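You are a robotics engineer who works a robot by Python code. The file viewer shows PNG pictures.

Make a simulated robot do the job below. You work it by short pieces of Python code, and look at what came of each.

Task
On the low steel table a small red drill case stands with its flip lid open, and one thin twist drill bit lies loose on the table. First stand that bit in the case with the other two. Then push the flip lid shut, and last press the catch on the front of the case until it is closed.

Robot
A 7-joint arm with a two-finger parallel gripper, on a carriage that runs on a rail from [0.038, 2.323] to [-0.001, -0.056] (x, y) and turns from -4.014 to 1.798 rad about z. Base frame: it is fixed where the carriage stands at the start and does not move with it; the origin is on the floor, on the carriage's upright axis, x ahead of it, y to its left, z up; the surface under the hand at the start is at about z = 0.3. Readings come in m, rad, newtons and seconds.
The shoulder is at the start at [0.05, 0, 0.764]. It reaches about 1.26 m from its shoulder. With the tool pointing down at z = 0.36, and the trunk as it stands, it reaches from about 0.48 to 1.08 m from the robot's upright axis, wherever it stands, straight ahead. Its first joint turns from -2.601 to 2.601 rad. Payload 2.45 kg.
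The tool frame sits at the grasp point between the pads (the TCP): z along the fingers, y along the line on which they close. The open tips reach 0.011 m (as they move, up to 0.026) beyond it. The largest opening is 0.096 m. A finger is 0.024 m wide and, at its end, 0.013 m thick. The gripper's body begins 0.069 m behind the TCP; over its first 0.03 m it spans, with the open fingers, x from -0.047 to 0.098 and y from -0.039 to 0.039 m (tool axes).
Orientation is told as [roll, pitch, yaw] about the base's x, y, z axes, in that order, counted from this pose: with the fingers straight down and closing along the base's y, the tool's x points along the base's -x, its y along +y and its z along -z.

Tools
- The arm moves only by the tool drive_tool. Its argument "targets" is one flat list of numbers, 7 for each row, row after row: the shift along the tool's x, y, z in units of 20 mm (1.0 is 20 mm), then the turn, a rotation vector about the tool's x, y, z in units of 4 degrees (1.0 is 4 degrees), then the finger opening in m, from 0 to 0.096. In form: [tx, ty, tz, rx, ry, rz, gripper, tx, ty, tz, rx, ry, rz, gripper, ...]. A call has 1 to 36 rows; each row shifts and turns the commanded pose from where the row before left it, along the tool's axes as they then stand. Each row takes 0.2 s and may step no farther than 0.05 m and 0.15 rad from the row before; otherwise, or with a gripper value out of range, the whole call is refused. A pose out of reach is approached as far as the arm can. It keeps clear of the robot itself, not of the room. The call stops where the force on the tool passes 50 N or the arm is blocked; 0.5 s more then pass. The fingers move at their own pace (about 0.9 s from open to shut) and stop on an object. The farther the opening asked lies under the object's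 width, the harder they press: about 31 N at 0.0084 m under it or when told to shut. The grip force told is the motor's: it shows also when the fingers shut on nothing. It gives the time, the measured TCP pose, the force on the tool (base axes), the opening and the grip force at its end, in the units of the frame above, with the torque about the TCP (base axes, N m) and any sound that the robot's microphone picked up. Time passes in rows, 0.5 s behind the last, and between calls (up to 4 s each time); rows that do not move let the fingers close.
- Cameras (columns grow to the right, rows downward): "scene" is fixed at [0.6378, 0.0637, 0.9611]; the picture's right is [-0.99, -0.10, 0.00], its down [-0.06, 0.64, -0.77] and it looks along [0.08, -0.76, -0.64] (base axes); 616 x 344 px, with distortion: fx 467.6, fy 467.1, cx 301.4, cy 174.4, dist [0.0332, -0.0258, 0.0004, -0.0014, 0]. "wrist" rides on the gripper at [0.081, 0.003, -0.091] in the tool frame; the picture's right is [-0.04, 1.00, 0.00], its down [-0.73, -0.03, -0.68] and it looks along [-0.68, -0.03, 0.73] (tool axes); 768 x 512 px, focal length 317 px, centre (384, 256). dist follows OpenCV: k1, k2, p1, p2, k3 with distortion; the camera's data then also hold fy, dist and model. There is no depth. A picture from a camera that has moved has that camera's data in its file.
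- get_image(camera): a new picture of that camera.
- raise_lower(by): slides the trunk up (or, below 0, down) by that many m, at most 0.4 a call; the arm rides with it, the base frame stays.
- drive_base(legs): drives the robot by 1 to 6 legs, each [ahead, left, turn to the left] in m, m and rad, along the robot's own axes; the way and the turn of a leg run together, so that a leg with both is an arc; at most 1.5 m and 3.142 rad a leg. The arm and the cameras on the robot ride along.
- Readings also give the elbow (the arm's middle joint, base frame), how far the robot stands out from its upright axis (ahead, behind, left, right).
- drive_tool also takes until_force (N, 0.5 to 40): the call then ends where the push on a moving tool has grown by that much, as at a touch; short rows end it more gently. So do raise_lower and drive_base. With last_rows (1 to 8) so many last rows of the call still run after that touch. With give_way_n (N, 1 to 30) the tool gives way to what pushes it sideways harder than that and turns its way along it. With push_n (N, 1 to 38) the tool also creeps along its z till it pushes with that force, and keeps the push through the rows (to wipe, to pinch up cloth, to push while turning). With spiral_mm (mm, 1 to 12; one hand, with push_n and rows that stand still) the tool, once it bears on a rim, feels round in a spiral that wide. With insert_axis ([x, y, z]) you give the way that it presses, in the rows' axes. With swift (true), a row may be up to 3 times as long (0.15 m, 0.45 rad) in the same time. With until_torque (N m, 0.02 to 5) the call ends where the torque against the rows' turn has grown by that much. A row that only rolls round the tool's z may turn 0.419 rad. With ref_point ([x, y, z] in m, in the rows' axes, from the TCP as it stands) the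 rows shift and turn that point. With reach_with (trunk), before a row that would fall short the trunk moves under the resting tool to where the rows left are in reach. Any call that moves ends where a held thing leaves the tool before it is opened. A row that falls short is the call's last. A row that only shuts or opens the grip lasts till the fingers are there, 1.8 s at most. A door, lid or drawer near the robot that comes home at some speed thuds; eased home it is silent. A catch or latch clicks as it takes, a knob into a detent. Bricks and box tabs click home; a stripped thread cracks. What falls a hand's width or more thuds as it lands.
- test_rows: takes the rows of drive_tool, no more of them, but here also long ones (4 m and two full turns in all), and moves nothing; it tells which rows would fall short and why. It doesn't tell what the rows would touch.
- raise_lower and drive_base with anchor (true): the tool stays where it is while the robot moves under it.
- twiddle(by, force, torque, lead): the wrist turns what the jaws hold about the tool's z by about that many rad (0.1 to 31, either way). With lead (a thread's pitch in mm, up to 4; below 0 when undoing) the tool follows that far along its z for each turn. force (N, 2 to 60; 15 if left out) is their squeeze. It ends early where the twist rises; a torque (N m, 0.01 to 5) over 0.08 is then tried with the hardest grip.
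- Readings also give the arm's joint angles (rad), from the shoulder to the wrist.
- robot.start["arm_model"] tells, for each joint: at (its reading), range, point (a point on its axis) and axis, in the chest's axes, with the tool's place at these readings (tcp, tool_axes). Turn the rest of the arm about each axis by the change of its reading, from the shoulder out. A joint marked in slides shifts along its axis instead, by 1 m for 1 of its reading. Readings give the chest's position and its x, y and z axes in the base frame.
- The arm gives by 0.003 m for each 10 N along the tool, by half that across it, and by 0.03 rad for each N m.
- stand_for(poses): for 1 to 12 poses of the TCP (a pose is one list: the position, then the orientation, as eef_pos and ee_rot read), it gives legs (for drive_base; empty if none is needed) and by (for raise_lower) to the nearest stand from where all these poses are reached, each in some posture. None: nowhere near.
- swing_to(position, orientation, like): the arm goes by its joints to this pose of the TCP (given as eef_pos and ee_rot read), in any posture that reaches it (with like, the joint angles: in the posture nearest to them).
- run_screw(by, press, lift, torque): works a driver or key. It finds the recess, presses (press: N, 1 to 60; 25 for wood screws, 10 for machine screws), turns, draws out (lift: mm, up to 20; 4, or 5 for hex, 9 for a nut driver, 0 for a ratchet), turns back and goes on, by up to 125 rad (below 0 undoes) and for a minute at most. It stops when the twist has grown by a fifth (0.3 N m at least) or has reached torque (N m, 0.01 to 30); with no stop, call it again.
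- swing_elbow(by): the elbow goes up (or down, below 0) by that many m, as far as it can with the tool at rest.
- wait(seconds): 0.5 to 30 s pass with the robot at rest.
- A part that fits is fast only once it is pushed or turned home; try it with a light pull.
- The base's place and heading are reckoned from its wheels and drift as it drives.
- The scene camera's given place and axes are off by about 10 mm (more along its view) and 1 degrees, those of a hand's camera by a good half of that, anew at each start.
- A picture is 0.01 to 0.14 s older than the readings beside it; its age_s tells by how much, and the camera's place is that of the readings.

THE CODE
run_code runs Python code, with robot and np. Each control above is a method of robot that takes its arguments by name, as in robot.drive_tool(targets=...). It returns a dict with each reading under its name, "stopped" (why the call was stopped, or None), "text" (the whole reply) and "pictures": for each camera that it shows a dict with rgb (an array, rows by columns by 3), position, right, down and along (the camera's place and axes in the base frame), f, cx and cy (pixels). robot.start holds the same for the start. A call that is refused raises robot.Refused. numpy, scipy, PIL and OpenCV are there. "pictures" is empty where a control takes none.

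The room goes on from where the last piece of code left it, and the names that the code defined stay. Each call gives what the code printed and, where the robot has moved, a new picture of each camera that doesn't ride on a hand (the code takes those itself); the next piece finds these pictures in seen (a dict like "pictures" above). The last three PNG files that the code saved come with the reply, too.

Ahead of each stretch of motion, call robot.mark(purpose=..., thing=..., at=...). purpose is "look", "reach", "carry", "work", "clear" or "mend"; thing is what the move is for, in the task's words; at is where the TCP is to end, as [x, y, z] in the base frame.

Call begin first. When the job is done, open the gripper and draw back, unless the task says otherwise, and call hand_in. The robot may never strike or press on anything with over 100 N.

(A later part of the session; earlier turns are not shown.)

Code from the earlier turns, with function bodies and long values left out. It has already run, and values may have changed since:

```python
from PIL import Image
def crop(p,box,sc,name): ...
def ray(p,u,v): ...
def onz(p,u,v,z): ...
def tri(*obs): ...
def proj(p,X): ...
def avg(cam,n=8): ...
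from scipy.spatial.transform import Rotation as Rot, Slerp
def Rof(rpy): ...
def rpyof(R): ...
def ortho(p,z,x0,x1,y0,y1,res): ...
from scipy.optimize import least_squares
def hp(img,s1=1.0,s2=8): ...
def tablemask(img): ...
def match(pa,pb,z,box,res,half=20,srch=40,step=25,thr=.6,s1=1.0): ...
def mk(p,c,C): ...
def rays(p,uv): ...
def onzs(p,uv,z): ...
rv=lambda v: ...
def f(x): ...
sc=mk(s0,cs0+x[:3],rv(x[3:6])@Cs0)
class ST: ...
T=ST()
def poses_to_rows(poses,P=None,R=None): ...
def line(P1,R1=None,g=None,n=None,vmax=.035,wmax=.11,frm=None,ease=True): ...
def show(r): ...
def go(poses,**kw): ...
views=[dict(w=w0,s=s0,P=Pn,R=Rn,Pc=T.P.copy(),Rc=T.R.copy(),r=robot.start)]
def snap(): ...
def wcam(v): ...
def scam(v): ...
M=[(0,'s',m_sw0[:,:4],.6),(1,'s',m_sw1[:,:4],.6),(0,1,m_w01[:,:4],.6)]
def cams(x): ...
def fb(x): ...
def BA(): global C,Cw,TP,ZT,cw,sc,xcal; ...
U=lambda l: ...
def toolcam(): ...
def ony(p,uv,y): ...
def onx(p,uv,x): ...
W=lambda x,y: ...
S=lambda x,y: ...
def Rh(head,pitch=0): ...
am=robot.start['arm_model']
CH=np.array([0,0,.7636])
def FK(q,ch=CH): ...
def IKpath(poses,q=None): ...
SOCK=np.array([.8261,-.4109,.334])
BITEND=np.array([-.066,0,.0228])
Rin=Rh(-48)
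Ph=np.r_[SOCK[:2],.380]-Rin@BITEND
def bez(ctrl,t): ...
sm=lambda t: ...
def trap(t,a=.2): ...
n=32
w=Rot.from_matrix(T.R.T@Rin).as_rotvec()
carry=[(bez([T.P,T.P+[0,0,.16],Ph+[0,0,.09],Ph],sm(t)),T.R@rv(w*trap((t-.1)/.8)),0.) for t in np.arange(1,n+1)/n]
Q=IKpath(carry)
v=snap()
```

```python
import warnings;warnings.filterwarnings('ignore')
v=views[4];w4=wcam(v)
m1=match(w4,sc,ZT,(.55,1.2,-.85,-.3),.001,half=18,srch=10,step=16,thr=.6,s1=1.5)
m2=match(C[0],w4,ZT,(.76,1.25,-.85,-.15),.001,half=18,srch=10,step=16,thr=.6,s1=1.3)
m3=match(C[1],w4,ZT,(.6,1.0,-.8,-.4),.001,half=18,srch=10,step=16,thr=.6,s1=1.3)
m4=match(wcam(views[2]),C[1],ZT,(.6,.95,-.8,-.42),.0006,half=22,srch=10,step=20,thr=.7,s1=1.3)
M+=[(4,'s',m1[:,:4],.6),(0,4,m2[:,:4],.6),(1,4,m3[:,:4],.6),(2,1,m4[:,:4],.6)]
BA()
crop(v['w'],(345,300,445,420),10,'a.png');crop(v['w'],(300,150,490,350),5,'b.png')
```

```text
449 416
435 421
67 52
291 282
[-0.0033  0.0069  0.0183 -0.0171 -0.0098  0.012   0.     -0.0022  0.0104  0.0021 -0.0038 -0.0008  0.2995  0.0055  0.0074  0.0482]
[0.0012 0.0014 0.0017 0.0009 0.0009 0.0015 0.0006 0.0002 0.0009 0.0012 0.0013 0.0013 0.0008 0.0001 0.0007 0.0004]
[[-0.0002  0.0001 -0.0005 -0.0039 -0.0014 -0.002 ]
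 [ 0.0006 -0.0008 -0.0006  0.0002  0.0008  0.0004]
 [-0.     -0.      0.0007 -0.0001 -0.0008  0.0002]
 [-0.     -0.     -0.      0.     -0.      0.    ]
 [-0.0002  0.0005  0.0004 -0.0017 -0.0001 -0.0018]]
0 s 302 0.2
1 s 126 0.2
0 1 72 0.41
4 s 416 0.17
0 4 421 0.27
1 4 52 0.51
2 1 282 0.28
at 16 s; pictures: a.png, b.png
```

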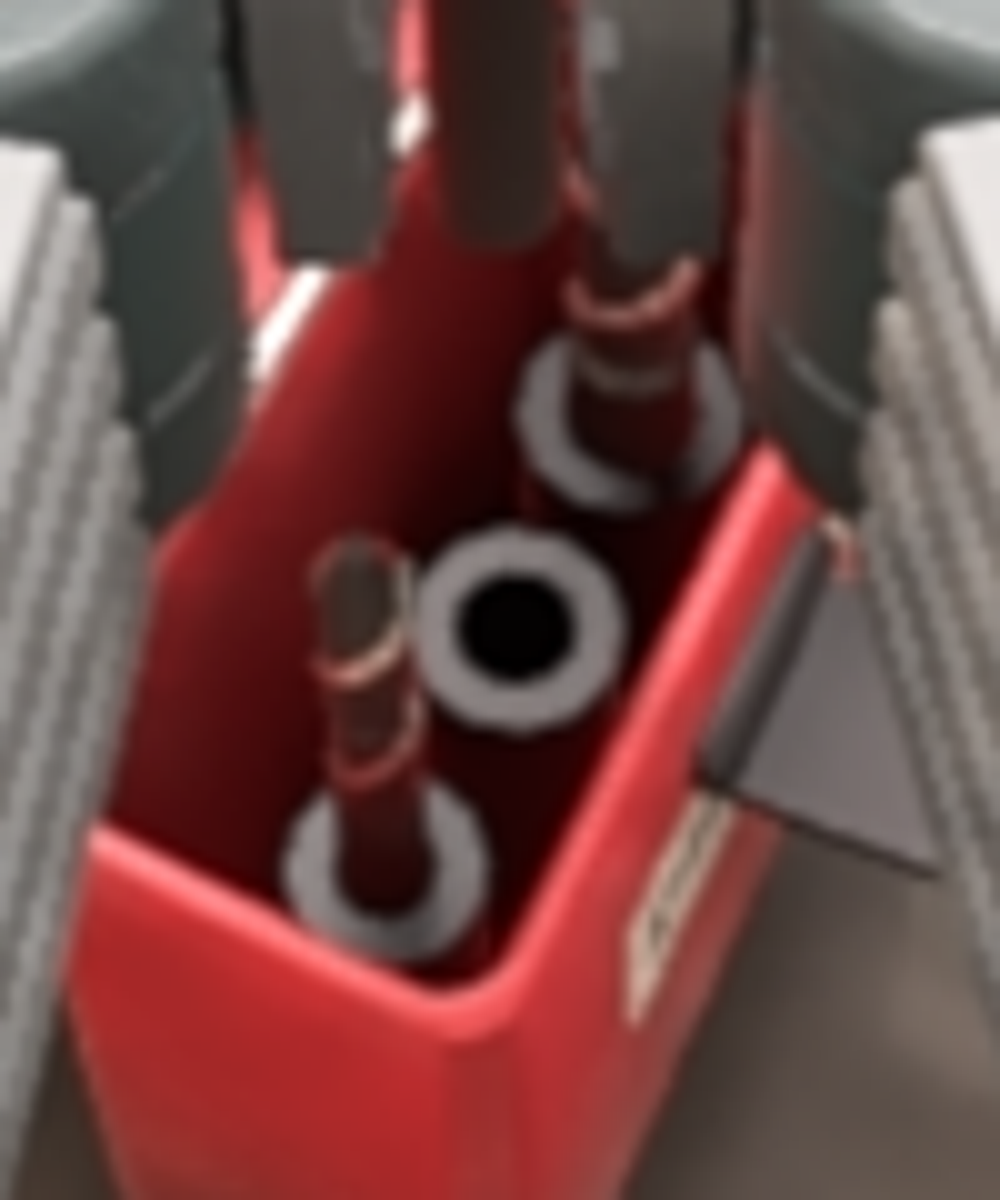

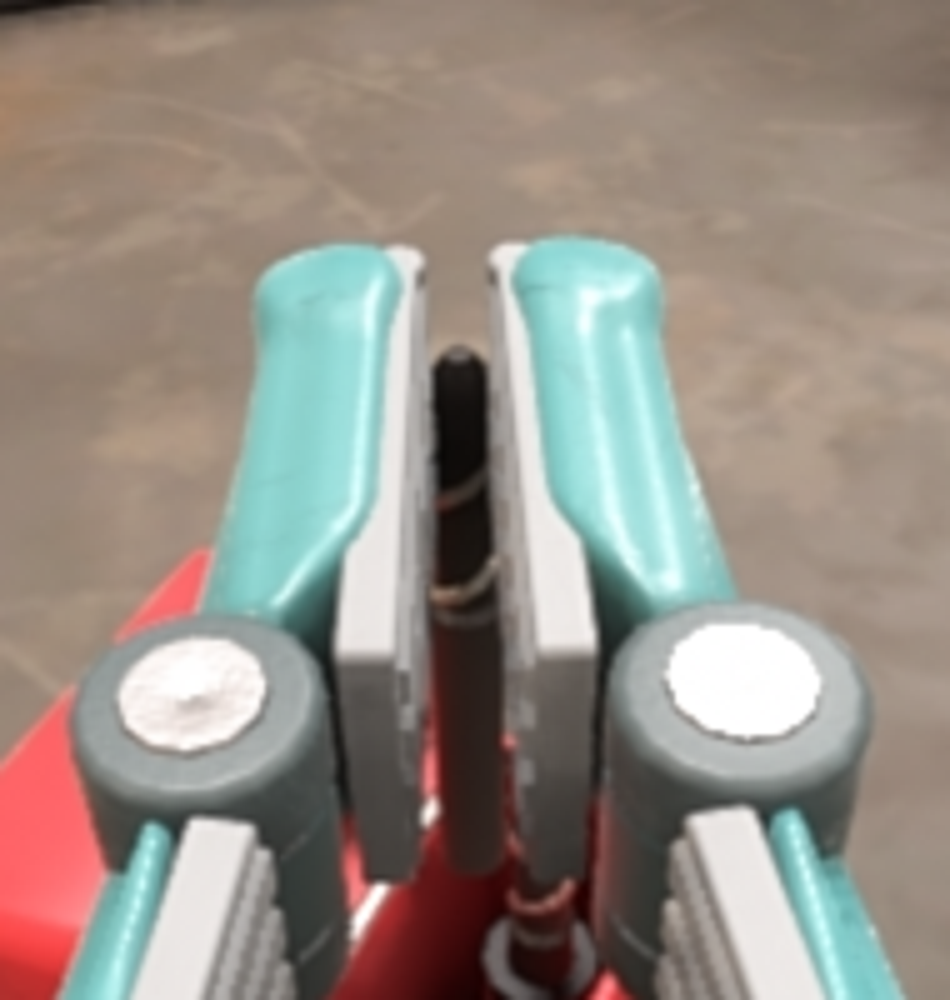

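```python
V4=lambda x,y:(C[4],345+x/10,300+y/10)
W=lambda x,y:(C[0],310+x/8,5+y/8)
S=lambda x,y:(sc,175+x/12,245+y/12)
V1=lambda x,y:(C[1],640+x/6,270+y/6)
so=tri(V4(518,629),W(402,435),S(585,492));print('socket',so,tri(V4(518,629),W(402,435)))
print('big',tri(V4(628,417),W(272,477),S(583,398)),'small',tri(V4(386,868),W(530,390)))
print('small tip',tri(V4(360,548),W(520,457),S(568,440)),'big tip',tri(W(245,550),S(555,212),V1(735,812)))
print('ring',onzs(C[4],[V4(*k)[1:] for k in[(410,629),(628,629),(518,524),(518,733),(460,629),(572,629),(517,574),(517,683)]],so[0][2]).round(4))
P,R=TP[4];print('socket in tool',R.T@(so[0]-P))
P2,R2=TP[2]
U2=lambda l:np.array(l)/5+[300,150]
b=onzs(C[2],U2([(458,352),(470,875),(437,840),(504,840),(428,640),(502,640)]),ZT+.0035);print('bit in tool',((b-P2)@R2).round(4))
print('bit on table v1',onzs(C[1],U([(567,86),(593,908),(546,870),(639,870)]),ZT+.0035).round(4),b.round(4))
print('axis in tool',R2.T@[1,-.022,0],'vertical in tool',R.T@[0,0,-1])
print('fingertip z by touch',P2[2]-ZT)
```

```text
socket (array([ 0.8257, -0.411 ,  0.3345]), [0.0002, 0.0001, 0.0002]) (array([ 0.8256, -0.411 ,  0.3345]), [0.0001, 0.0001])
big (array([ 0.8307, -0.4291,  0.3321]), [0.0001, 0.0004, 0.0003]) small (array([ 0.8213, -0.3936,  0.3344]), [0.0, 0.0])
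small tip (array([ 0.8215, -0.3943,  0.3691]), [0.0012, 0.0004, 0.0015]) big tip (array([ 0.8298, -0.4285,  0.3726]), [0.0002, 0.0006, 0.0005])
ring [[ 0.8308 -0.4064  0.3345]
 [ 0.82   -0.4158  0.3345]
 [ 0.8304 -0.4169  0.3345]
 [ 0.8208 -0.4056  0.3345]
 [ 0.8284 -0.4086  0.3345]
 [ 0.8228 -0.4134  0.3345]
 [ 0.8281 -0.414   0.3345]
 [ 0.8231 -0.4082  0.3345]]
socket in tool [-0.11241442  0.0002424   0.02299384]
bit in tool [[ 0.003   0.      0.0233]
 [-0.0704 -0.0005  0.0234]
 [-0.0636 -0.004   0.0234]
 [-0.0639  0.0034  0.0234]
 [-0.0313 -0.0038  0.0234]
 [-0.0316  0.0034  0.0234]]
bit on table v1 [[ 0.6803 -0.6571  0.303 ]
 [ 0.7524 -0.6585  0.303 ]
 [ 0.7478 -0.6621  0.303 ]
 [ 0.7483 -0.6545  0.303 ]] [[ 0.6809 -0.6564  0.303 ]
 [ 0.7543 -0.6585  0.303 ]
 [ 0.7474 -0.6619  0.303 ]
 [ 0.7479 -0.6545  0.303 ]
 [ 0.7151 -0.6609  0.303 ]
 [ 0.7156 -0.6538  0.303 ]]
axis in tool [-1.00024162 -0.00022494  0.00080666] vertical in tool [-0.99999819 -0.00049956 -0.00183498]
fingertip z by touch 0.026832044481114925
at 16 s; pictures: none, as the robot has not moved
```

```python
robot.mark(purpose='carry',thing='drill bit',at=[.8103,-.3941,.383])
r=go(line(T.P+T.R@[-.0435,.0005,-.0003],n=7))
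v=snap();crop(v['w'],(360,285,430,365),14,'a.png');Image.fromarray(v['w']['rgb']).save('b.png')
w5=wcam(v)
m1=match(w5,C[4],ZT,(.6,1.1,-.8,-.2),.0008,half=18,srch=10,step=22,thr=.7,s1=1.3)
M+=[(5,4,m1[:,:4],.6)];BA()
V4=lambda x,y:(C[4],345+x/10,300+y/10)
so=tri(V4(518,629),W(402,435),S(585,492));P,R=TP[5];print('socket in tool',R.T@(so[0]-P),proj(C[5],so[0]))
```

```text
clock: 17.7
eef_pos: [0.8095, -0.394, 0.4033]
ee_rot: [-2.382, 1.569, -0.079]
ft_force: [0.6, 0.2, 0.1]
torque: [0.0, -0.02, -0.01]
opening: 0.0063
gripper_force: 30.0
joint angles: [0.363, 1.068, 0.154, 0.136, -2.323, -0.679, -0.693]
elbow: [0.5821, -0.2037, 0.4521]
joints allow a turn about the tool's z of: [3.665, -2.269]
trunk travel left (down, up): [-0.269, 0.441]
robot x, y, heading: [-0.0004, -0.0023, -0.002]
stands out: [0.838, 0.219, 2.535, 0.423]
chest position: [-0.0005, 0.0009, 0.7636]
chest axes: [[1.0, 0.0, 0.0], [0.0, 1.0, 0.0], [0.0, 0.0, 1.0]]
cmd [ 0.8103 -0.3941  0.4025] [-2.3038  1.5708  0.    ]
view 5
376 373
[-0.0034  0.0068  0.0182 -0.0171 -0.0098  0.0122  0.0001 -0.0023  0.0102  0.0019 -0.0035 -0.0013  0.2994  0.0055  0.0073  0.0482]
[0.0012 0.0014 0.0017 0.0008 0.0009 0.0012 0.0006 0.0002 0.0008 0.0011 0.0011 0.0011 0.0007 0.0001 0.0005 0.0004]
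[[-0.0002  0.0001 -0.0007 -0.0041 -0.0017 -0.0022]
 [ 0.0007 -0.0009 -0.0008 -0.      0.0007  0.0002]
 [ 0.0001 -0.0001  0.0004 -0.0004 -0.001   0.    ]
 [-0.     -0.     -0.      0.      0.     -0.    ]
 [-0.0001  0.0003  0.0002 -0.0012 -0.0002 -0.0014]
 [-0.0003  0.0003  0.0006 -0.0013  0.0004 -0.0004]]
0 s 302 0.2
1 s 126 0.2
0 1 72 0.41
4 s 416 0.17
0 4 421 0.27
1 4 52 0.51
2 1 282 0.28
5 4 373 0.25
socket in tool [-0.06925665 -0.00032016  0.02354682] [[394.23755292 323.47404961]]
at 18 s; pictures: scene, a.png, b.png
```

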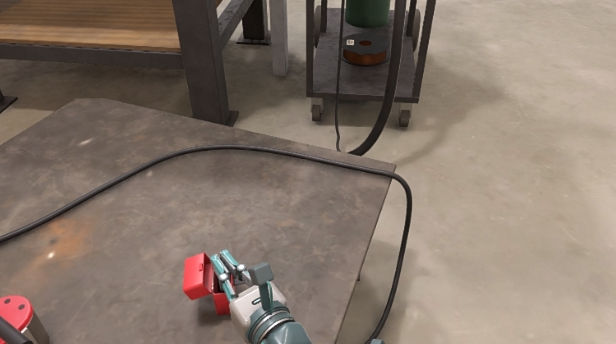

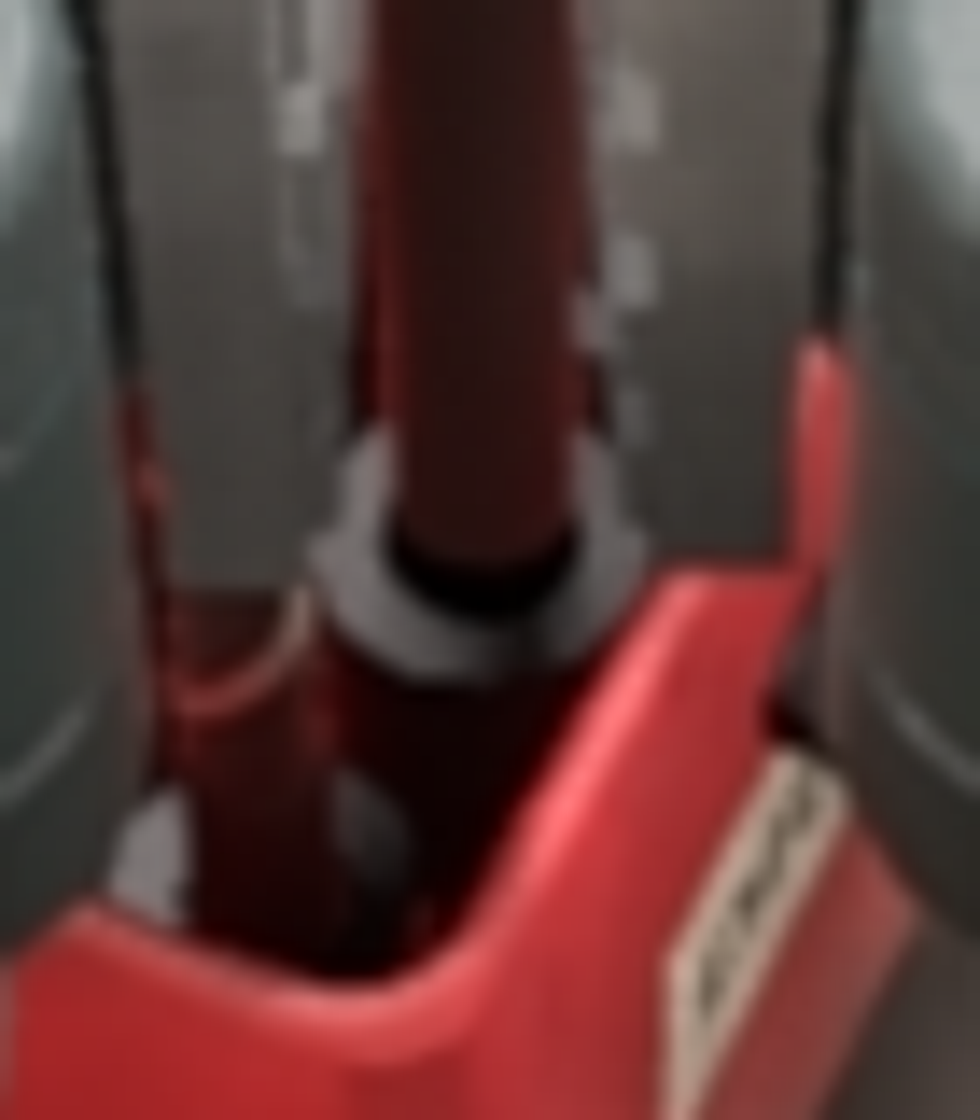

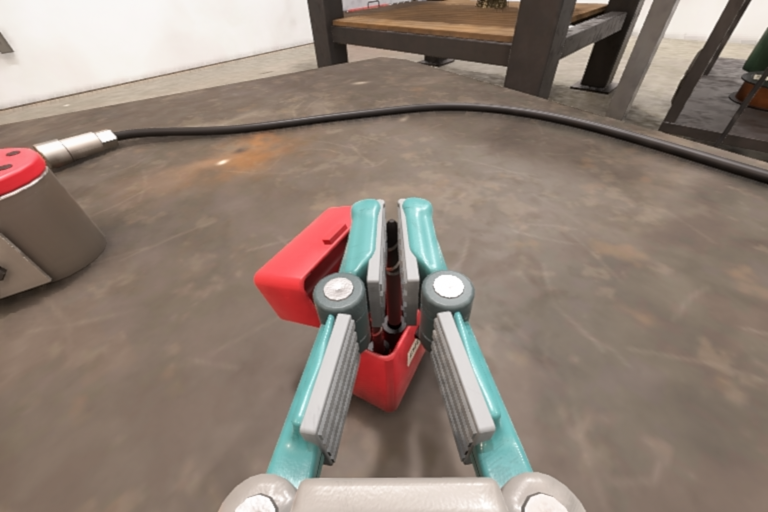

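```python
Pa,Ra=T.P.copy(),T.R.copy()
robot.mark(purpose='carry',thing='drill bit',at=[.8103,-.3941,.382])
r=go(line(T.P+T.R@[-.0205,0,0],n=12,ease=False),until_force=3)
v=snap();crop(v['w'],(330,190,460,380),6,'a.png');crop(v['s'],(170,220,300,344),7,'b.png')
```

```text
clock: 19.1
eef_pos: [0.8092, -0.3938, 0.4006]
ee_rot: [-2.51, 1.566, -0.209]
ft_force: [0.5, -0.4, 1.1]
torque: [-0.04, -0.03, 0.01]
opening: 0.0063
gripper_force: 29.8
joint angles: [0.361, 1.065, 0.154, 0.138, -2.328, -0.682, -0.688]
elbow: [0.581, -0.1995, 0.4477]
joints allow a turn about the tool's z of: [3.665, -2.269]
trunk travel left (down, up): [-0.269, 0.441]
robot x, y, heading: [-0.0004, -0.0023, -0.002]
stands out: [0.838, 0.219, 2.535, 0.423]
chest position: [-0.0005, 0.0009, 0.7635]
chest axes: [[1.0, 0.0, 0.0001], [0.0, 1.0, 0.0], [-0.0001, 0.0, 1.0]]
stopped in row 4: the force on the tool changed by as much as was asked; the commanded pose now lies on the row's line, as far along as the tool got
cmd [ 0.8103 -0.3941  0.382 ] [-2.3038  1.5708  0.    ]
view 6
at 19 s; pictures: scene, a.png, b.png
```

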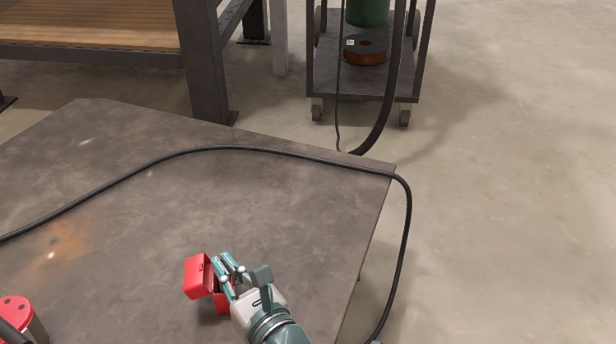

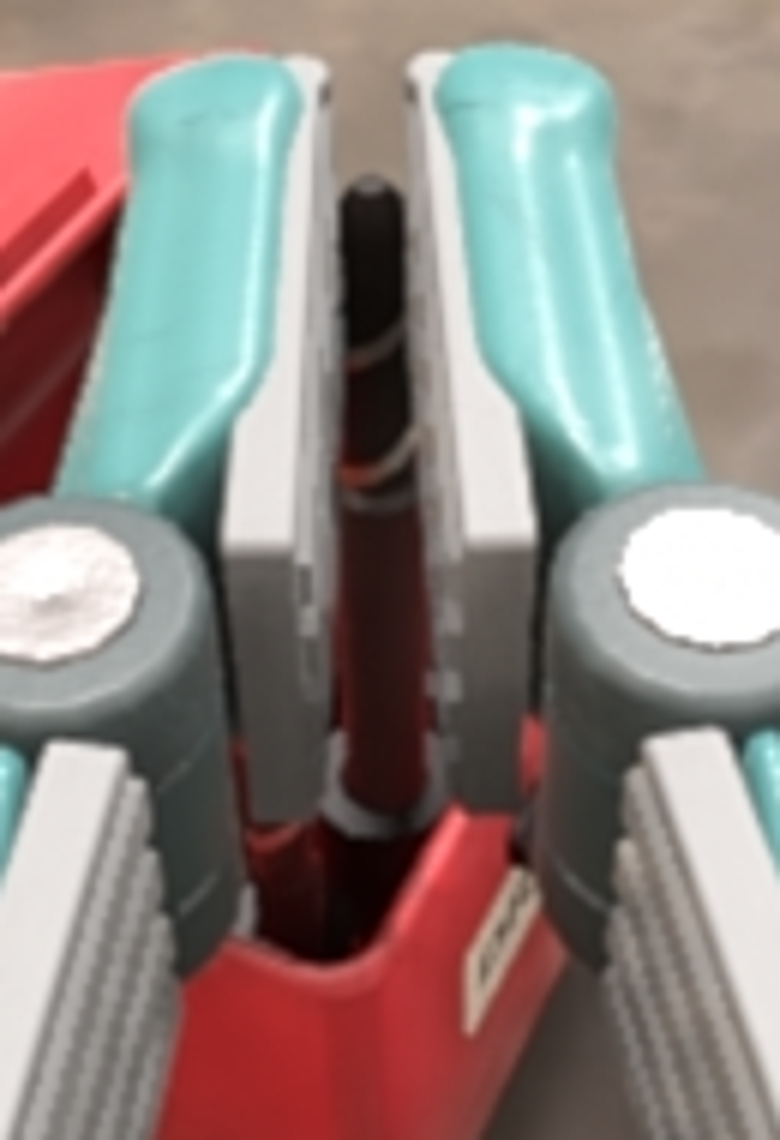

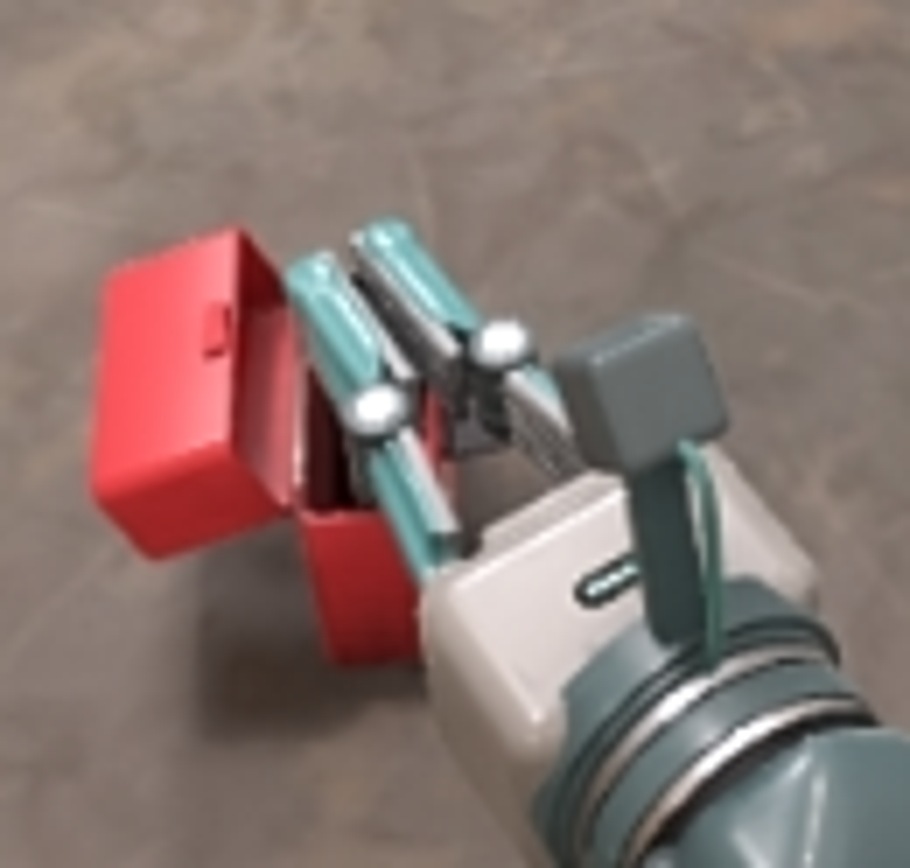

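```python
T.P=np.r_[Pa[:2],.3997];T.R=Ra.copy();views[6]['Pc']=T.P.copy()
def gam(p,box,sc_,g=.6):
    a=np.array(Image.fromarray(p['rgb']).crop(box).resize(((box[2]-box[0])*sc_,(box[3]-box[1])*sc_),Image.BICUBIC))
    return (255*(a/255.)**g).astype(np.uint8)
Image.fromarray(np.hstack([gam(views[i]['w'],(379,300,410,340),16) for i in(3,5,6)])).save('a.png')
Image.fromarray(np.hstack([gam(views[i]['w'],(379,212,410,282),14) for i in(4,5,6)])).save('b.png')
m1=match(wcam(views[6]),C[4],ZT,(.6,1.1,-.8,-.2),.0008,half=18,srch=10,step=22,thr=.7,s1=1.3)
M+=[(6,4,m1[:,:4],.6)];BA()
so=tri(V4(518,629),W(402,435),S(585,492));P,R=TP[6];print('socket in tool',R.T@(so[0]-P),proj(C[6],so[0]))
```

```text
371 368
[-0.0035  0.0068  0.0183 -0.0171 -0.0098  0.0123  0.0001 -0.0023  0.0101  0.002  -0.0035 -0.0016  0.2996  0.0055  0.0072  0.0482]
[0.0011 0.0014 0.0017 0.0008 0.0008 0.0012 0.0006 0.0002 0.0007 0.001  0.001  0.001  0.0006 0.0001 0.0005 0.0004]
[[-0.0002  0.0001 -0.0007 -0.004  -0.0017 -0.0025]
 [ 0.0007 -0.0009 -0.0008  0.0001  0.0007 -0.0001]
 [ 0.0001 -0.0001  0.0004 -0.0002 -0.001  -0.0002]
 [-0.     -0.     -0.      0.      0.      0.    ]
 [-0.      0.0002  0.0003 -0.001  -0.0005 -0.0014]
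 [-0.0002  0.0002  0.0008 -0.0011  0.0002 -0.0005]
 [-0.0002  0.0002 -0.0002 -0.0012  0.0016  0.0008]]
0 s 302 0.2
1 s 126 0.2
0 1 72 0.41
4 s 416 0.17
0 4 421 0.27
1 4 52 0.51
2 1 282 0.28
5 4 373 0.25
6 4 368 0.19
socket in tool [-0.06554278 -0.00038039  0.02348465] [[393.96761513 319.4228212 ]]
at 19 s; pictures: a.png, b.png
```

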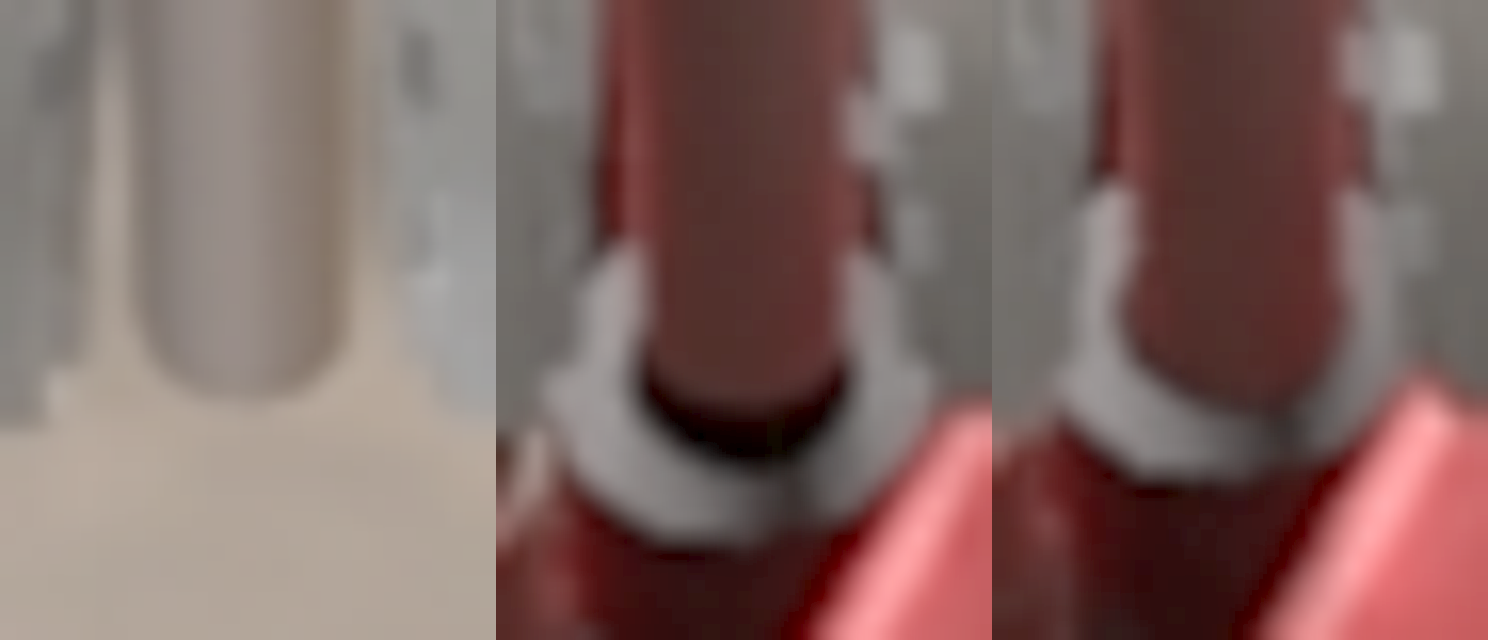

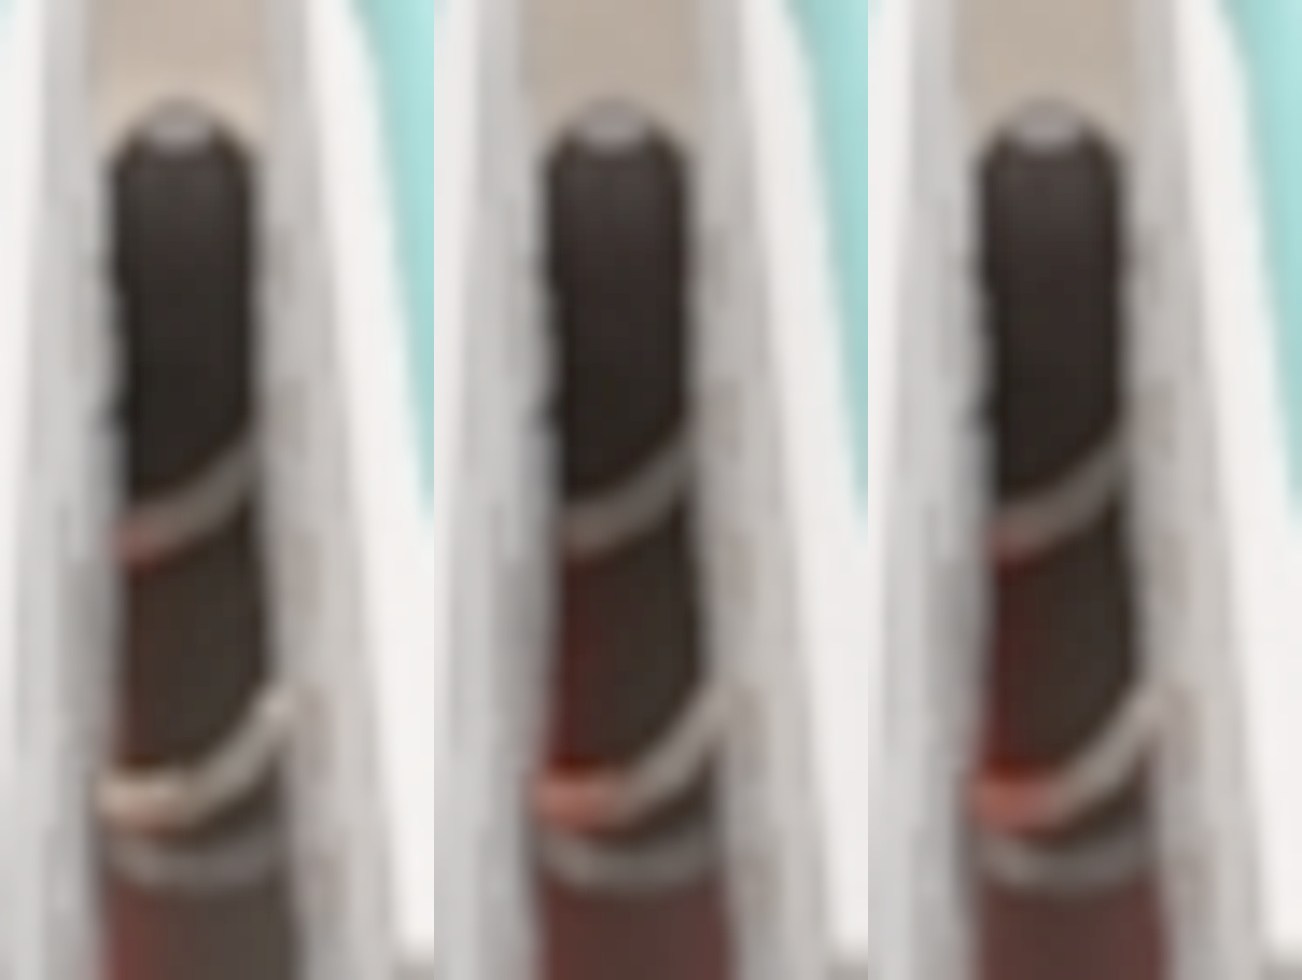

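```python
for i in(3,4,5,6):
    a=views[i]['w']['rgb'].astype(int)
    print('view',i,'rows 320..337')
    print(' R',a[320:338,393:395,0].mean(1).round());print(' G',a[320:338,393:395,1].mean(1).round())
for i,rows in((3,(313,316,319)),(5,(317,319,321,323,325)),(6,(313,315,317,319,321,323))):
    a=views[i]['w']['rgb'].astype(int)
    for r_ in rows: print(i,r_,a[r_,383:406,1])
```

```text
view 3 rows 320..337
 R [108. 109. 108. 108. 112. 130. 140. 140. 139. 139. 140. 141. 141. 141. 142. 141. 141. 142.]
 G [ 96.  96.  96.  94.  97. 114. 123. 122. 122. 122. 123. 124. 124. 124. 124. 124. 124. 124.]
view 4 rows 320..337
 R [48. 48. 50. 52. 61. 67. 70. 72. 72. 70. 68. 67. 65. 64. 62. 58. 56. 54.]
 G [32. 32. 32. 31. 28. 20. 14. 12. 12. 12. 10. 10. 10. 10.  8.  8.  8.  6.]
view 5 rows 320..337
 R [40. 38. 38. 39. 36. 20.  6.  2.  3. 24. 46. 50. 48. 36. 19. 16. 18. 18.]
 G [16. 16. 16. 16. 16.  6.  0.  0.  1. 21. 42. 45. 42. 28.  8.  3.  3.  4.]
view 6 rows 320..337
 R [38. 38. 37. 36. 32. 30. 44. 46. 46. 37. 21. 18. 20. 20. 20. 19. 18. 18.]
 G [16. 16. 15. 15. 14. 20. 37. 41. 40. 28.  9.  3.  4.  4.  4.  4.  3.  2.]
3 313 [ 72  90 114 113  84  72  78  86  92  94  96  94  88  82  78  74  71  81  95  98 103 100 103]
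3 316 [ 75  92 111 110  86  74  78  86  92  95  96  95  89  82  79  74  72  84 105 110 106 104 108]
3 319 [ 85  97 113 113  92  75  78  86  91  94  97  95  89  84  78  75  72  88 117 123 122 120 123]
5 317 [ 60  64  91 106  89  45  17  16  16  16  17  17  17  18  18  17  21  42  76  84  75  64  59]
5 319 [ 61  84 110 111  90  47  18  16  16  16  16  16  17  16  16  16  20  42  76  88  86  66  54]
5 321 [ 62  87 111 108  63  24  17  16  16  16  16  16  16  16  16  17  20  35  64  90  90  70  54]
5 323 [ 98 107 109  91  44   7  11  16  17  17  16  16  16  16  17  17  11   6  43  86  94  93  89]
5 325 [104 106 109 104  60  15   0   1   2   4   6   7   8   5   2   0   0  17  56  88  90  88  80]
6 313 [ 64  77 103 107  72  32  17  16  17  17  17  17  17  16  17  17  19  44  78  85  78  81  82]
6 315 [ 68  79 106 106  76  36  18  17  17  17  17  16  16  16  16  15  18  41  74  85  83  79  78]
6 317 [ 66  83 106  92  51  21  16  16  16  16  16  16  16  16  15  16  18  37  68  84  84  69  60]
6 319 [ 66  88 104  68  29  18  16  15  15  16  16  15  15  14  14  14  16  24  51  80  82  66  56]
6 321 [ 65  86 102  86  42  16  16  15  15  15  16  16  15  14  13  14  17  31  57  76  78  65  54]
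6 323 [ 86 103 107 102  83  54  26  14  13  14  15  15  15  14  13  14  23  46  63  71  70  63  55]
at 19 s; pictures: none, as the robot has not moved
```

```python
robot.mark(purpose='carry',thing='drill bit',at=[.8108,-.3943,.382])
p1=T.P+T.R@[.0003,-.0002,.00045]
path=[(p1,T.R,0.)]+[(p1+T.R@[-d,0,0],T.R,0.) for d in (.0004,.001,.0017,.0026,.004,.006,.008,.010,.012,.014,.016,.0178)]
Pa=p1.copy()
r=go(path,until_force=4)
v=snap();crop(v['w'],(330,190,460,380),6,'a.png');crop(v['s'],(170,220,300,344),7,'b.png')
```

```text
clock: 20.8
eef_pos: [0.811, -0.3946, 0.4003]
ee_rot: [-3.045, 1.562, -0.742]
ft_force: [-1.2, 0.4, 1.6]
torque: [-0.03, -0.02, -0.01]
opening: 0.0063
gripper_force: 29.4
joint angles: [0.363, 1.065, 0.155, 0.138, -2.332, -0.686, -0.686]
elbow: [0.5832, -0.2013, 0.4442]
joints allow a turn about the tool's z of: [3.665, -2.269]
trunk travel left (down, up): [-0.269, 0.441]
robot x, y, heading: [-0.0004, -0.0023, -0.002]
stands out: [0.838, 0.218, 2.535, 0.423]
chest position: [-0.0005, 0.0009, 0.7635]
chest axes: [[1.0, 0.0, 0.0], [0.0, 1.0, 0.0], [0.0, 0.0, 1.0]]
stopped in row 6: the force on the tool changed by as much as was asked; the commanded pose now lies on the row's line, as far along as the tool got
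cmd [ 0.8107 -0.3943  0.3822] [-2.3038  1.5708  0.    ]
view 7
at 21 s; pictures: scene, a.png, b.png
```

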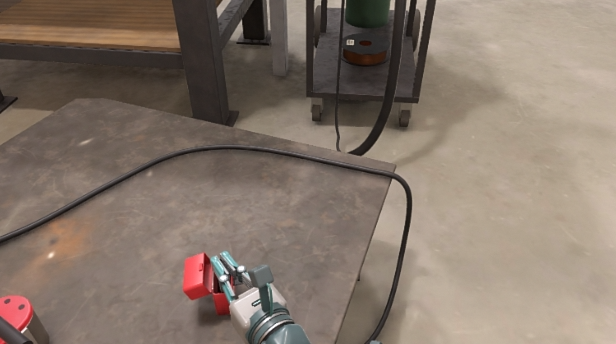

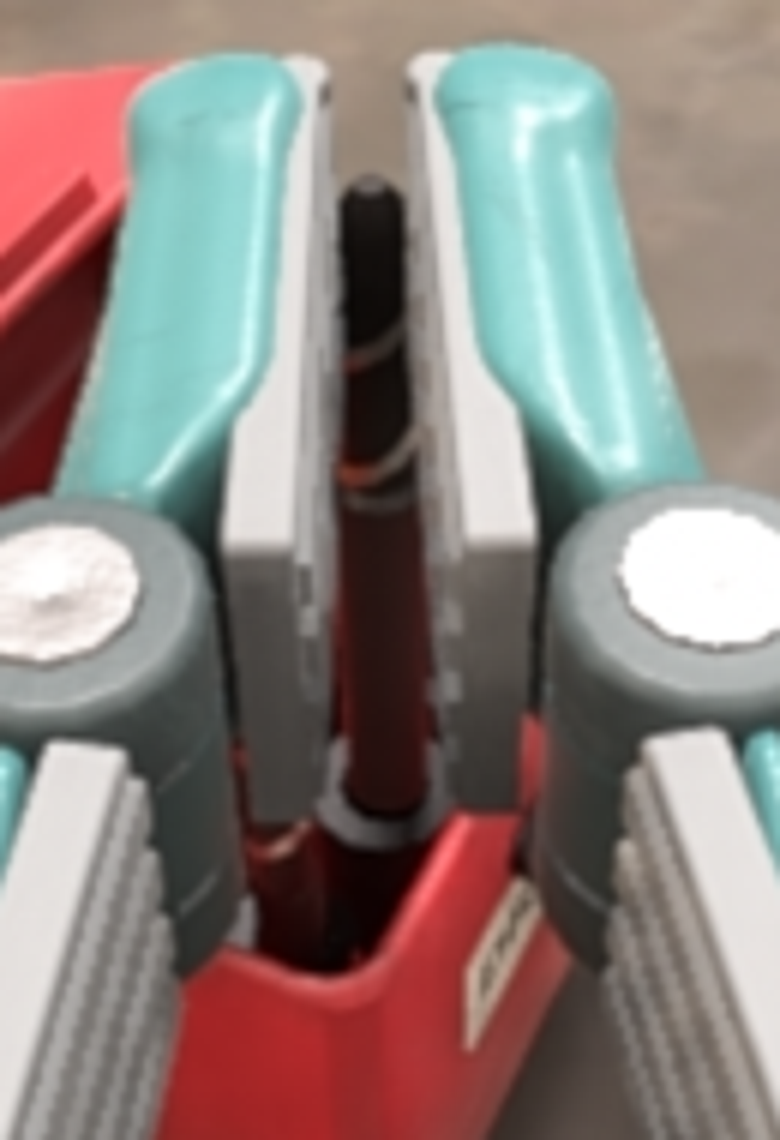

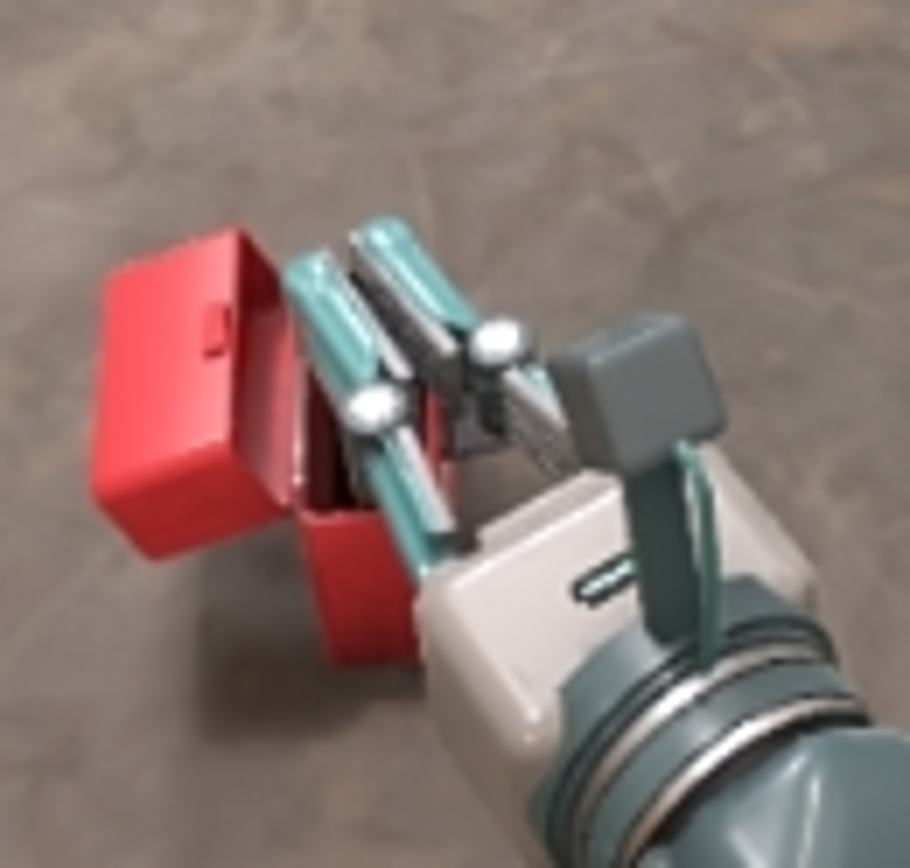

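```python
T.P=np.r_[Pa[:2],.3995];T.R=Ra.copy();views[7]['Pc']=T.P.copy()
Image.fromarray(np.hstack([gam(views[i]['w'],(379,300,410,340),16) for i in(5,6,7)])).save('a.png')
def prof(i):
    a=views[i]['w']['rgb'].astype(int)
    print(' R',a[320:338,393:395,0].mean(1).round());print(' G',a[320:338,393:395,1].mean(1).round())
    for r_ in range(313,326,2): print(i,r_,a[r_,383:406,1])
prof(7)
m1=match(wcam(views[7]),C[4],ZT,(.6,1.1,-.8,-.2),.0008,half=18,srch=10,step=22,thr=.7,s1=1.3)
M+=[(7,4,m1[:,:4],.6)];BA()
so=tri(V4(518,629),W(402,435),S(585,492))
for i in (5,6,7):
    P,R=TP[i];print('socket in tool',R.T@(so[0]-P),proj(C[i],so[0]),'down',R.T@[0,0,-1],P)
```

```text
R [36. 36. 34. 36. 32. 16. 21. 46. 56. 58. 56. 37. 18. 18. 18. 19. 19. 18.]
 G [15. 14. 14. 15. 14.  4. 14. 42. 52. 53. 50. 28.  6.  3.  4.  4.  4.  4.]
7 313 [65 52 56 81 75 40 17 16 16 16 16 16 17 17 17 16 18 30 46 44 51 78 81]
7 315 [ 70  79 106 110  86  42  16  15  16  16  16  17  16  16  16  16  17  34  65  84  80  77  77]
7 317 [ 66  79 108 109  78  38  16  15  15  16  16  16  16  16  16  15  17  33  62  82  83  68  59]
7 319 [ 63  84 108  92  45  19  16  14  14  15  15  16  15  15  14  14  16  27  53  81  82  64  56]
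7 321 [ 64  88 103  72  27  12  14  14  14  14  14  14  14  14  13  14  16  22  45  79  82  65  54]
7 323 [ 97 106 110 104  59  14   7  13  14  15  15  15  15  14  14  13  11  24  54  75  78  73  66]
7 325 [ 91 107 106 103  96  77  47  15   0   2   3   4   5   3   1   7  23  46  60  72  71  60  55]
366 363
[-0.0036  0.0068  0.0184 -0.0171 -0.0099  0.0125  0.0001 -0.0024  0.01    0.0018 -0.0038 -0.0018  0.2996  0.0055  0.0071  0.0482]
[0.0011 0.0014 0.0017 0.0008 0.0008 0.0012 0.0006 0.0002 0.0007 0.001  0.001  0.0009 0.0006 0.0001 0.0005 0.0004]
[[-0.0002  0.0001 -0.0007 -0.0041 -0.0015 -0.0025]
 [ 0.0008 -0.0009 -0.0009 -0.      0.0009 -0.0001]
 [ 0.0002 -0.0002  0.0004 -0.0004 -0.0007 -0.0003]
 [ 0.      0.      0.     -0.      0.     -0.    ]
 [ 0.0001  0.0001  0.0004 -0.0011 -0.0009 -0.0011]
 [-0.0001  0.0002  0.0008 -0.0012 -0.0002 -0.0001]
 [-0.0001  0.0002 -0.0002 -0.0013  0.0012  0.0012]
 [-0.0005  0.0001 -0.      0.0005  0.0023 -0.0014]]
0 s 302 0.2
1 s 126 0.2
0 1 72 0.41
4 s 416 0.17
0 4 421 0.27
1 4 52 0.51
2 1 282 0.28
5 4 373 0.25
6 4 368 0.19
7 4 363 0.17
socket in tool [-0.06926511 -0.0002322   0.02326577] [[394.3389421 323.4840018]] down [-0.9999971   0.00063403 -0.00232425] [ 0.80983534 -0.39386055  0.40371069]
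socket in tool [-0.06558408 -0.00030412  0.02336718] [[394.08332985 319.4643049 ]] down [-0.9999914   0.00105038 -0.00401153] [ 0.80963975 -0.39376252  0.39998946]
socket in tool [-0.06555097 -0.00027396  0.02227162] [[394.17624792 321.06472328]] down [-0.99997623 -0.0005188  -0.00687594] [ 0.81035497 -0.39434086  0.39989642]
at 21 s; pictures: a.png
```

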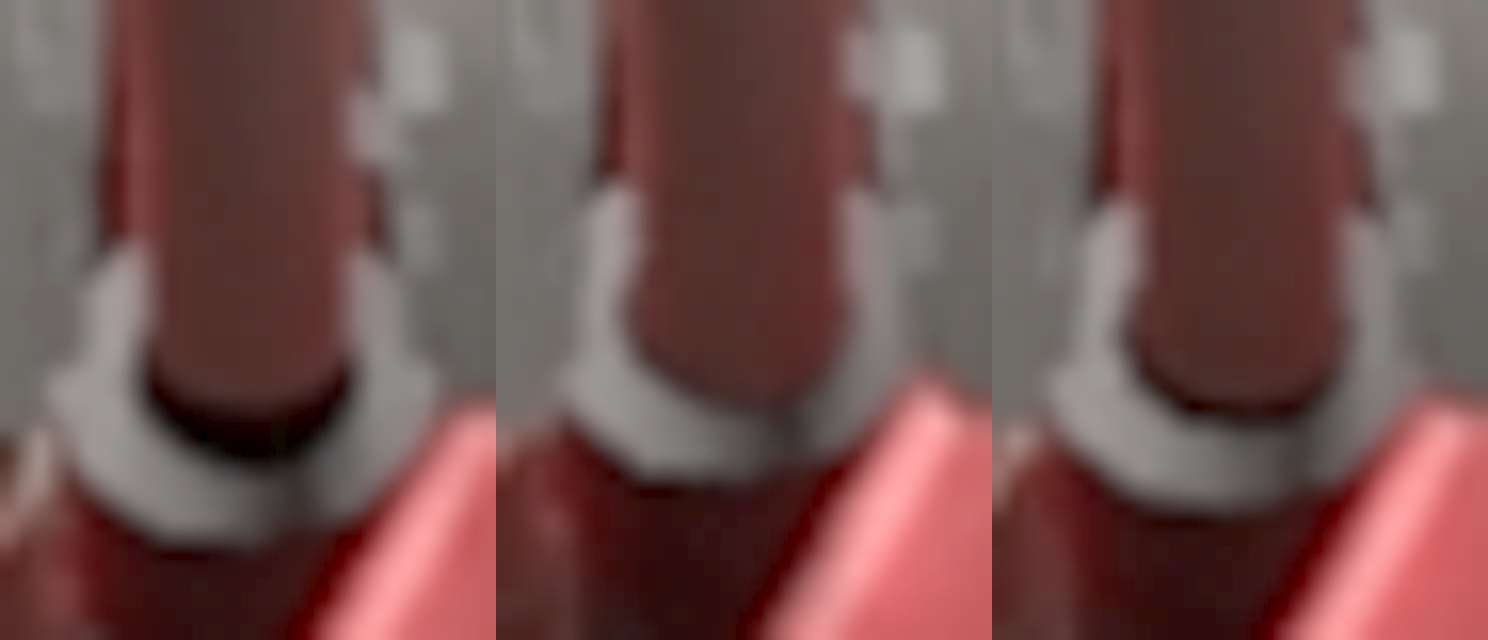

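```python
robot.mark(purpose='carry',thing='drill bit',at=[.8104,-.3939,.382])
r=go([(T.P+T.R@[.0007,0,-.0002],T.R,0.),(T.P+T.R@[.0008,-.00015,-.00045],T.R,0.)])
def loc(ref=4):
    v=snap();i=len(views)-1
    m1=match(wcam(v),C[ref],ZT,(.6,1.1,-.8,-.2),.0008,half=18,srch=10,step=22,thr=.7,s1=1.3)
    M.append((i,ref,m1[:,:4],.6))
    import io,contextlib
    with contextlib.redirect_stdout(io.StringIO()): BA()
    so=tri(V4(518,629),W(402,435),S(585,492))
    P,R=TP[i];print('socket in tool',R.T@(so[0]-P),proj(C[i],so[0]),'down',R.T@[0,0,-1],P)
    return v
v=loc();prof(8)
Image.fromarray(np.hstack([gam(views[i]['w'],(379,300,410,340),16) for i in(6,7,8)])).save('a.png')
```

```text
clock: 21.6
eef_pos: [0.8096, -0.3942, 0.401]
ee_rot: [-3.029, 1.565, -0.724]
ft_force: [0.0, 0.4, 0.6]
torque: [0.02, -0.02, 0.0]
opening: 0.0063
gripper_force: 30.0
joint angles: [0.361, 1.065, 0.154, 0.138, -2.328, -0.686, -0.688]
elbow: [0.5857, -0.2025, 0.4504]
joints allow a turn about the tool's z of: [3.665, -2.269]
trunk travel left (down, up): [-0.269, 0.441]
robot x, y, heading: [-0.0004, -0.0023, -0.002]
stands out: [0.838, 0.219, 2.535, 0.423]
chest position: [-0.0005, 0.0009, 0.7636]
chest axes: [[1.0, 0.0, 0.0], [0.0, 1.0, 0.0], [0.0, 0.0, 1.0]]
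cmd [ 0.8105 -0.3938  0.4003] [-2.3038  1.5708  0.    ]
view 8
372 367
socket in tool [-0.06578468 -0.00000305  0.02263565] [[394.62832116 320.68563454]] down [-0.99998157 -0.00020058 -0.00606798] [ 0.81031972 -0.39395266  0.40024611]
 R [38. 37. 36. 36. 33. 17. 23. 46. 49. 50. 48. 28. 16. 18. 18. 18. 18. 18.]
 G [16. 15. 14. 16. 16.  4. 15. 40. 44. 46. 43. 18.  2.  4.  4.  4.  3.  3.]
8 313 [66 51 46 68 73 40 18 16 16 16 17 18 17 17 17 18 19 35 60 62 60 80 83]
8 315 [ 72  80 109 114  91  45  17  16  16  16  17  17  17  17  17  17  18  34  65  84  83  79  79]
8 317 [ 67  80 110 113  90  46  17  16  16  16  16  17  17  17  16  16  18  33  63  85  85  69  60]
8 319 [ 64  86 112 110  64  26  16  15  16  16  16  16  16  16  15  15  17  21  36  69  83  68  56]
8 321 [ 66  89 109 102  54  17  16  15  15  14  15  15  15  14  14  14  17  20  36  74  84  68  56]
8 323 [ 84 104 109 107  84  41  12  12  15  15  16  15  16  15  14  14  10  12  44  78  83  82  78]
8 325 [ 65 103 110 105 100  90  67  36  14   4   4   5   6   3   1   6  27  51  64  76  79  68  61]
at 22 s; pictures: scene, a.png
```

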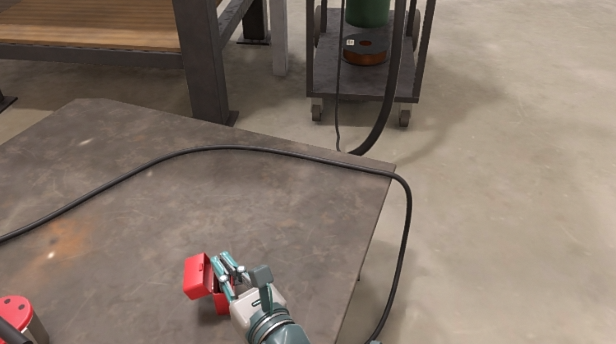

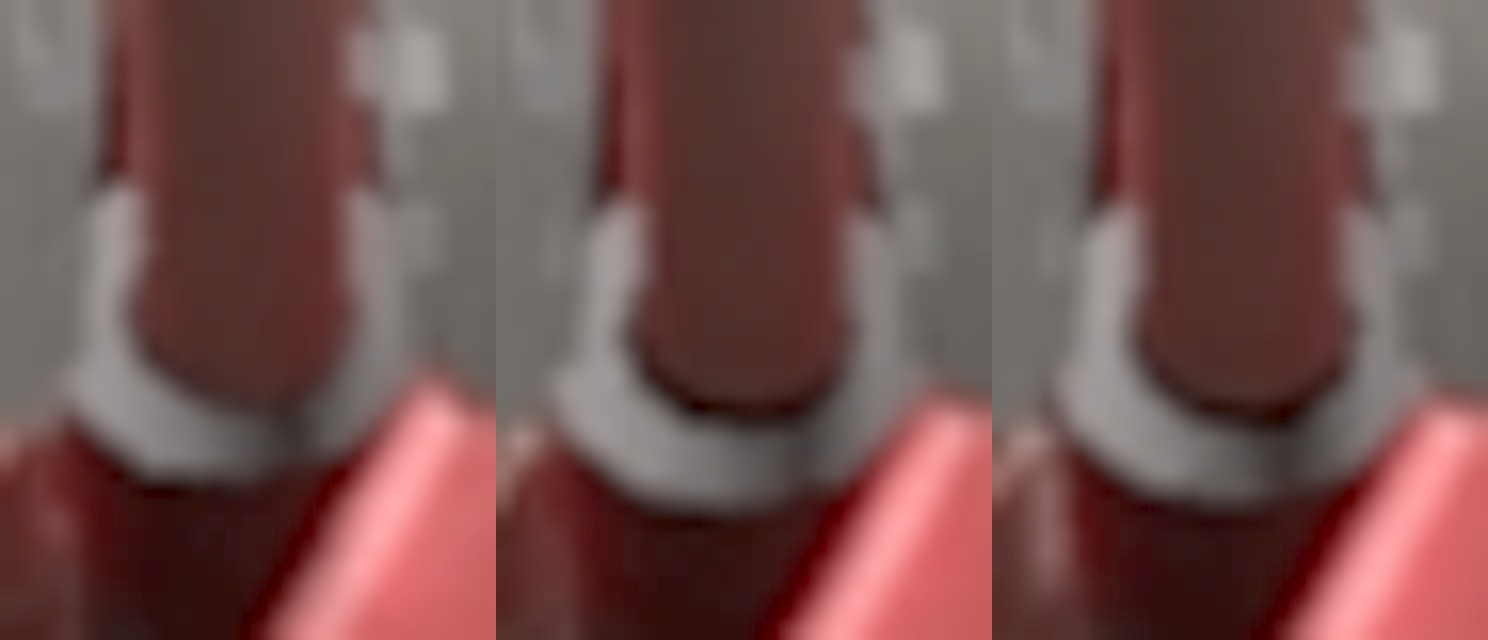

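```python
robot.mark(purpose='carry',thing='drill bit',at=[.8104,-.3937,.382])
p1=T.P+T.R@[0,.00005,-.00015];Pa=p1.copy()
path=[(p1+T.R@[-d,0,0],T.R,0.) for d in (.0002,.0006,.0012,.002,.003,.0045,.006,.008,.010,.012,.014,.016,.018)]
r=go(path,until_force=4)
v=snap();crop(v['w'],(330,190,460,380),6,'a.png');crop(v['s'],(170,220,300,344),7,'b.png')
```

```text
clock: 23.4
eef_pos: [0.8103, -0.3938, 0.4002]
ee_rot: [-2.983, 1.564, -0.678]
ft_force: [0.3, -0.2, 0.4]
torque: [-0.03, -0.06, -0.04]
opening: 0.0063
gripper_force: 30.0
joint angles: [0.361, 1.065, 0.154, 0.138, -2.332, -0.688, -0.686]
elbow: [0.5826, -0.2037, 0.4491]
joints allow a turn about the tool's z of: [3.665, -2.269]
trunk travel left (down, up): [-0.269, 0.441]
robot x, y, heading: [-0.0004, -0.0023, -0.002]
stands out: [0.838, 0.218, 2.535, 0.423]
chest position: [-0.0005, 0.0009, 0.7635]
chest axes: [[1.0, 0.0, 0.0], [0.0, 1.0, 0.0], [0.0, 0.0, 1.0]]
stopped in row 7: the force on the tool changed by as much as was asked; the commanded pose now lies on the row's line, as far along as the tool got
cmd [ 0.8104 -0.3938  0.3823] [-2.3038  1.5708  0.    ]
view 9
at 23 s; pictures: scene, a.png, b.png
```

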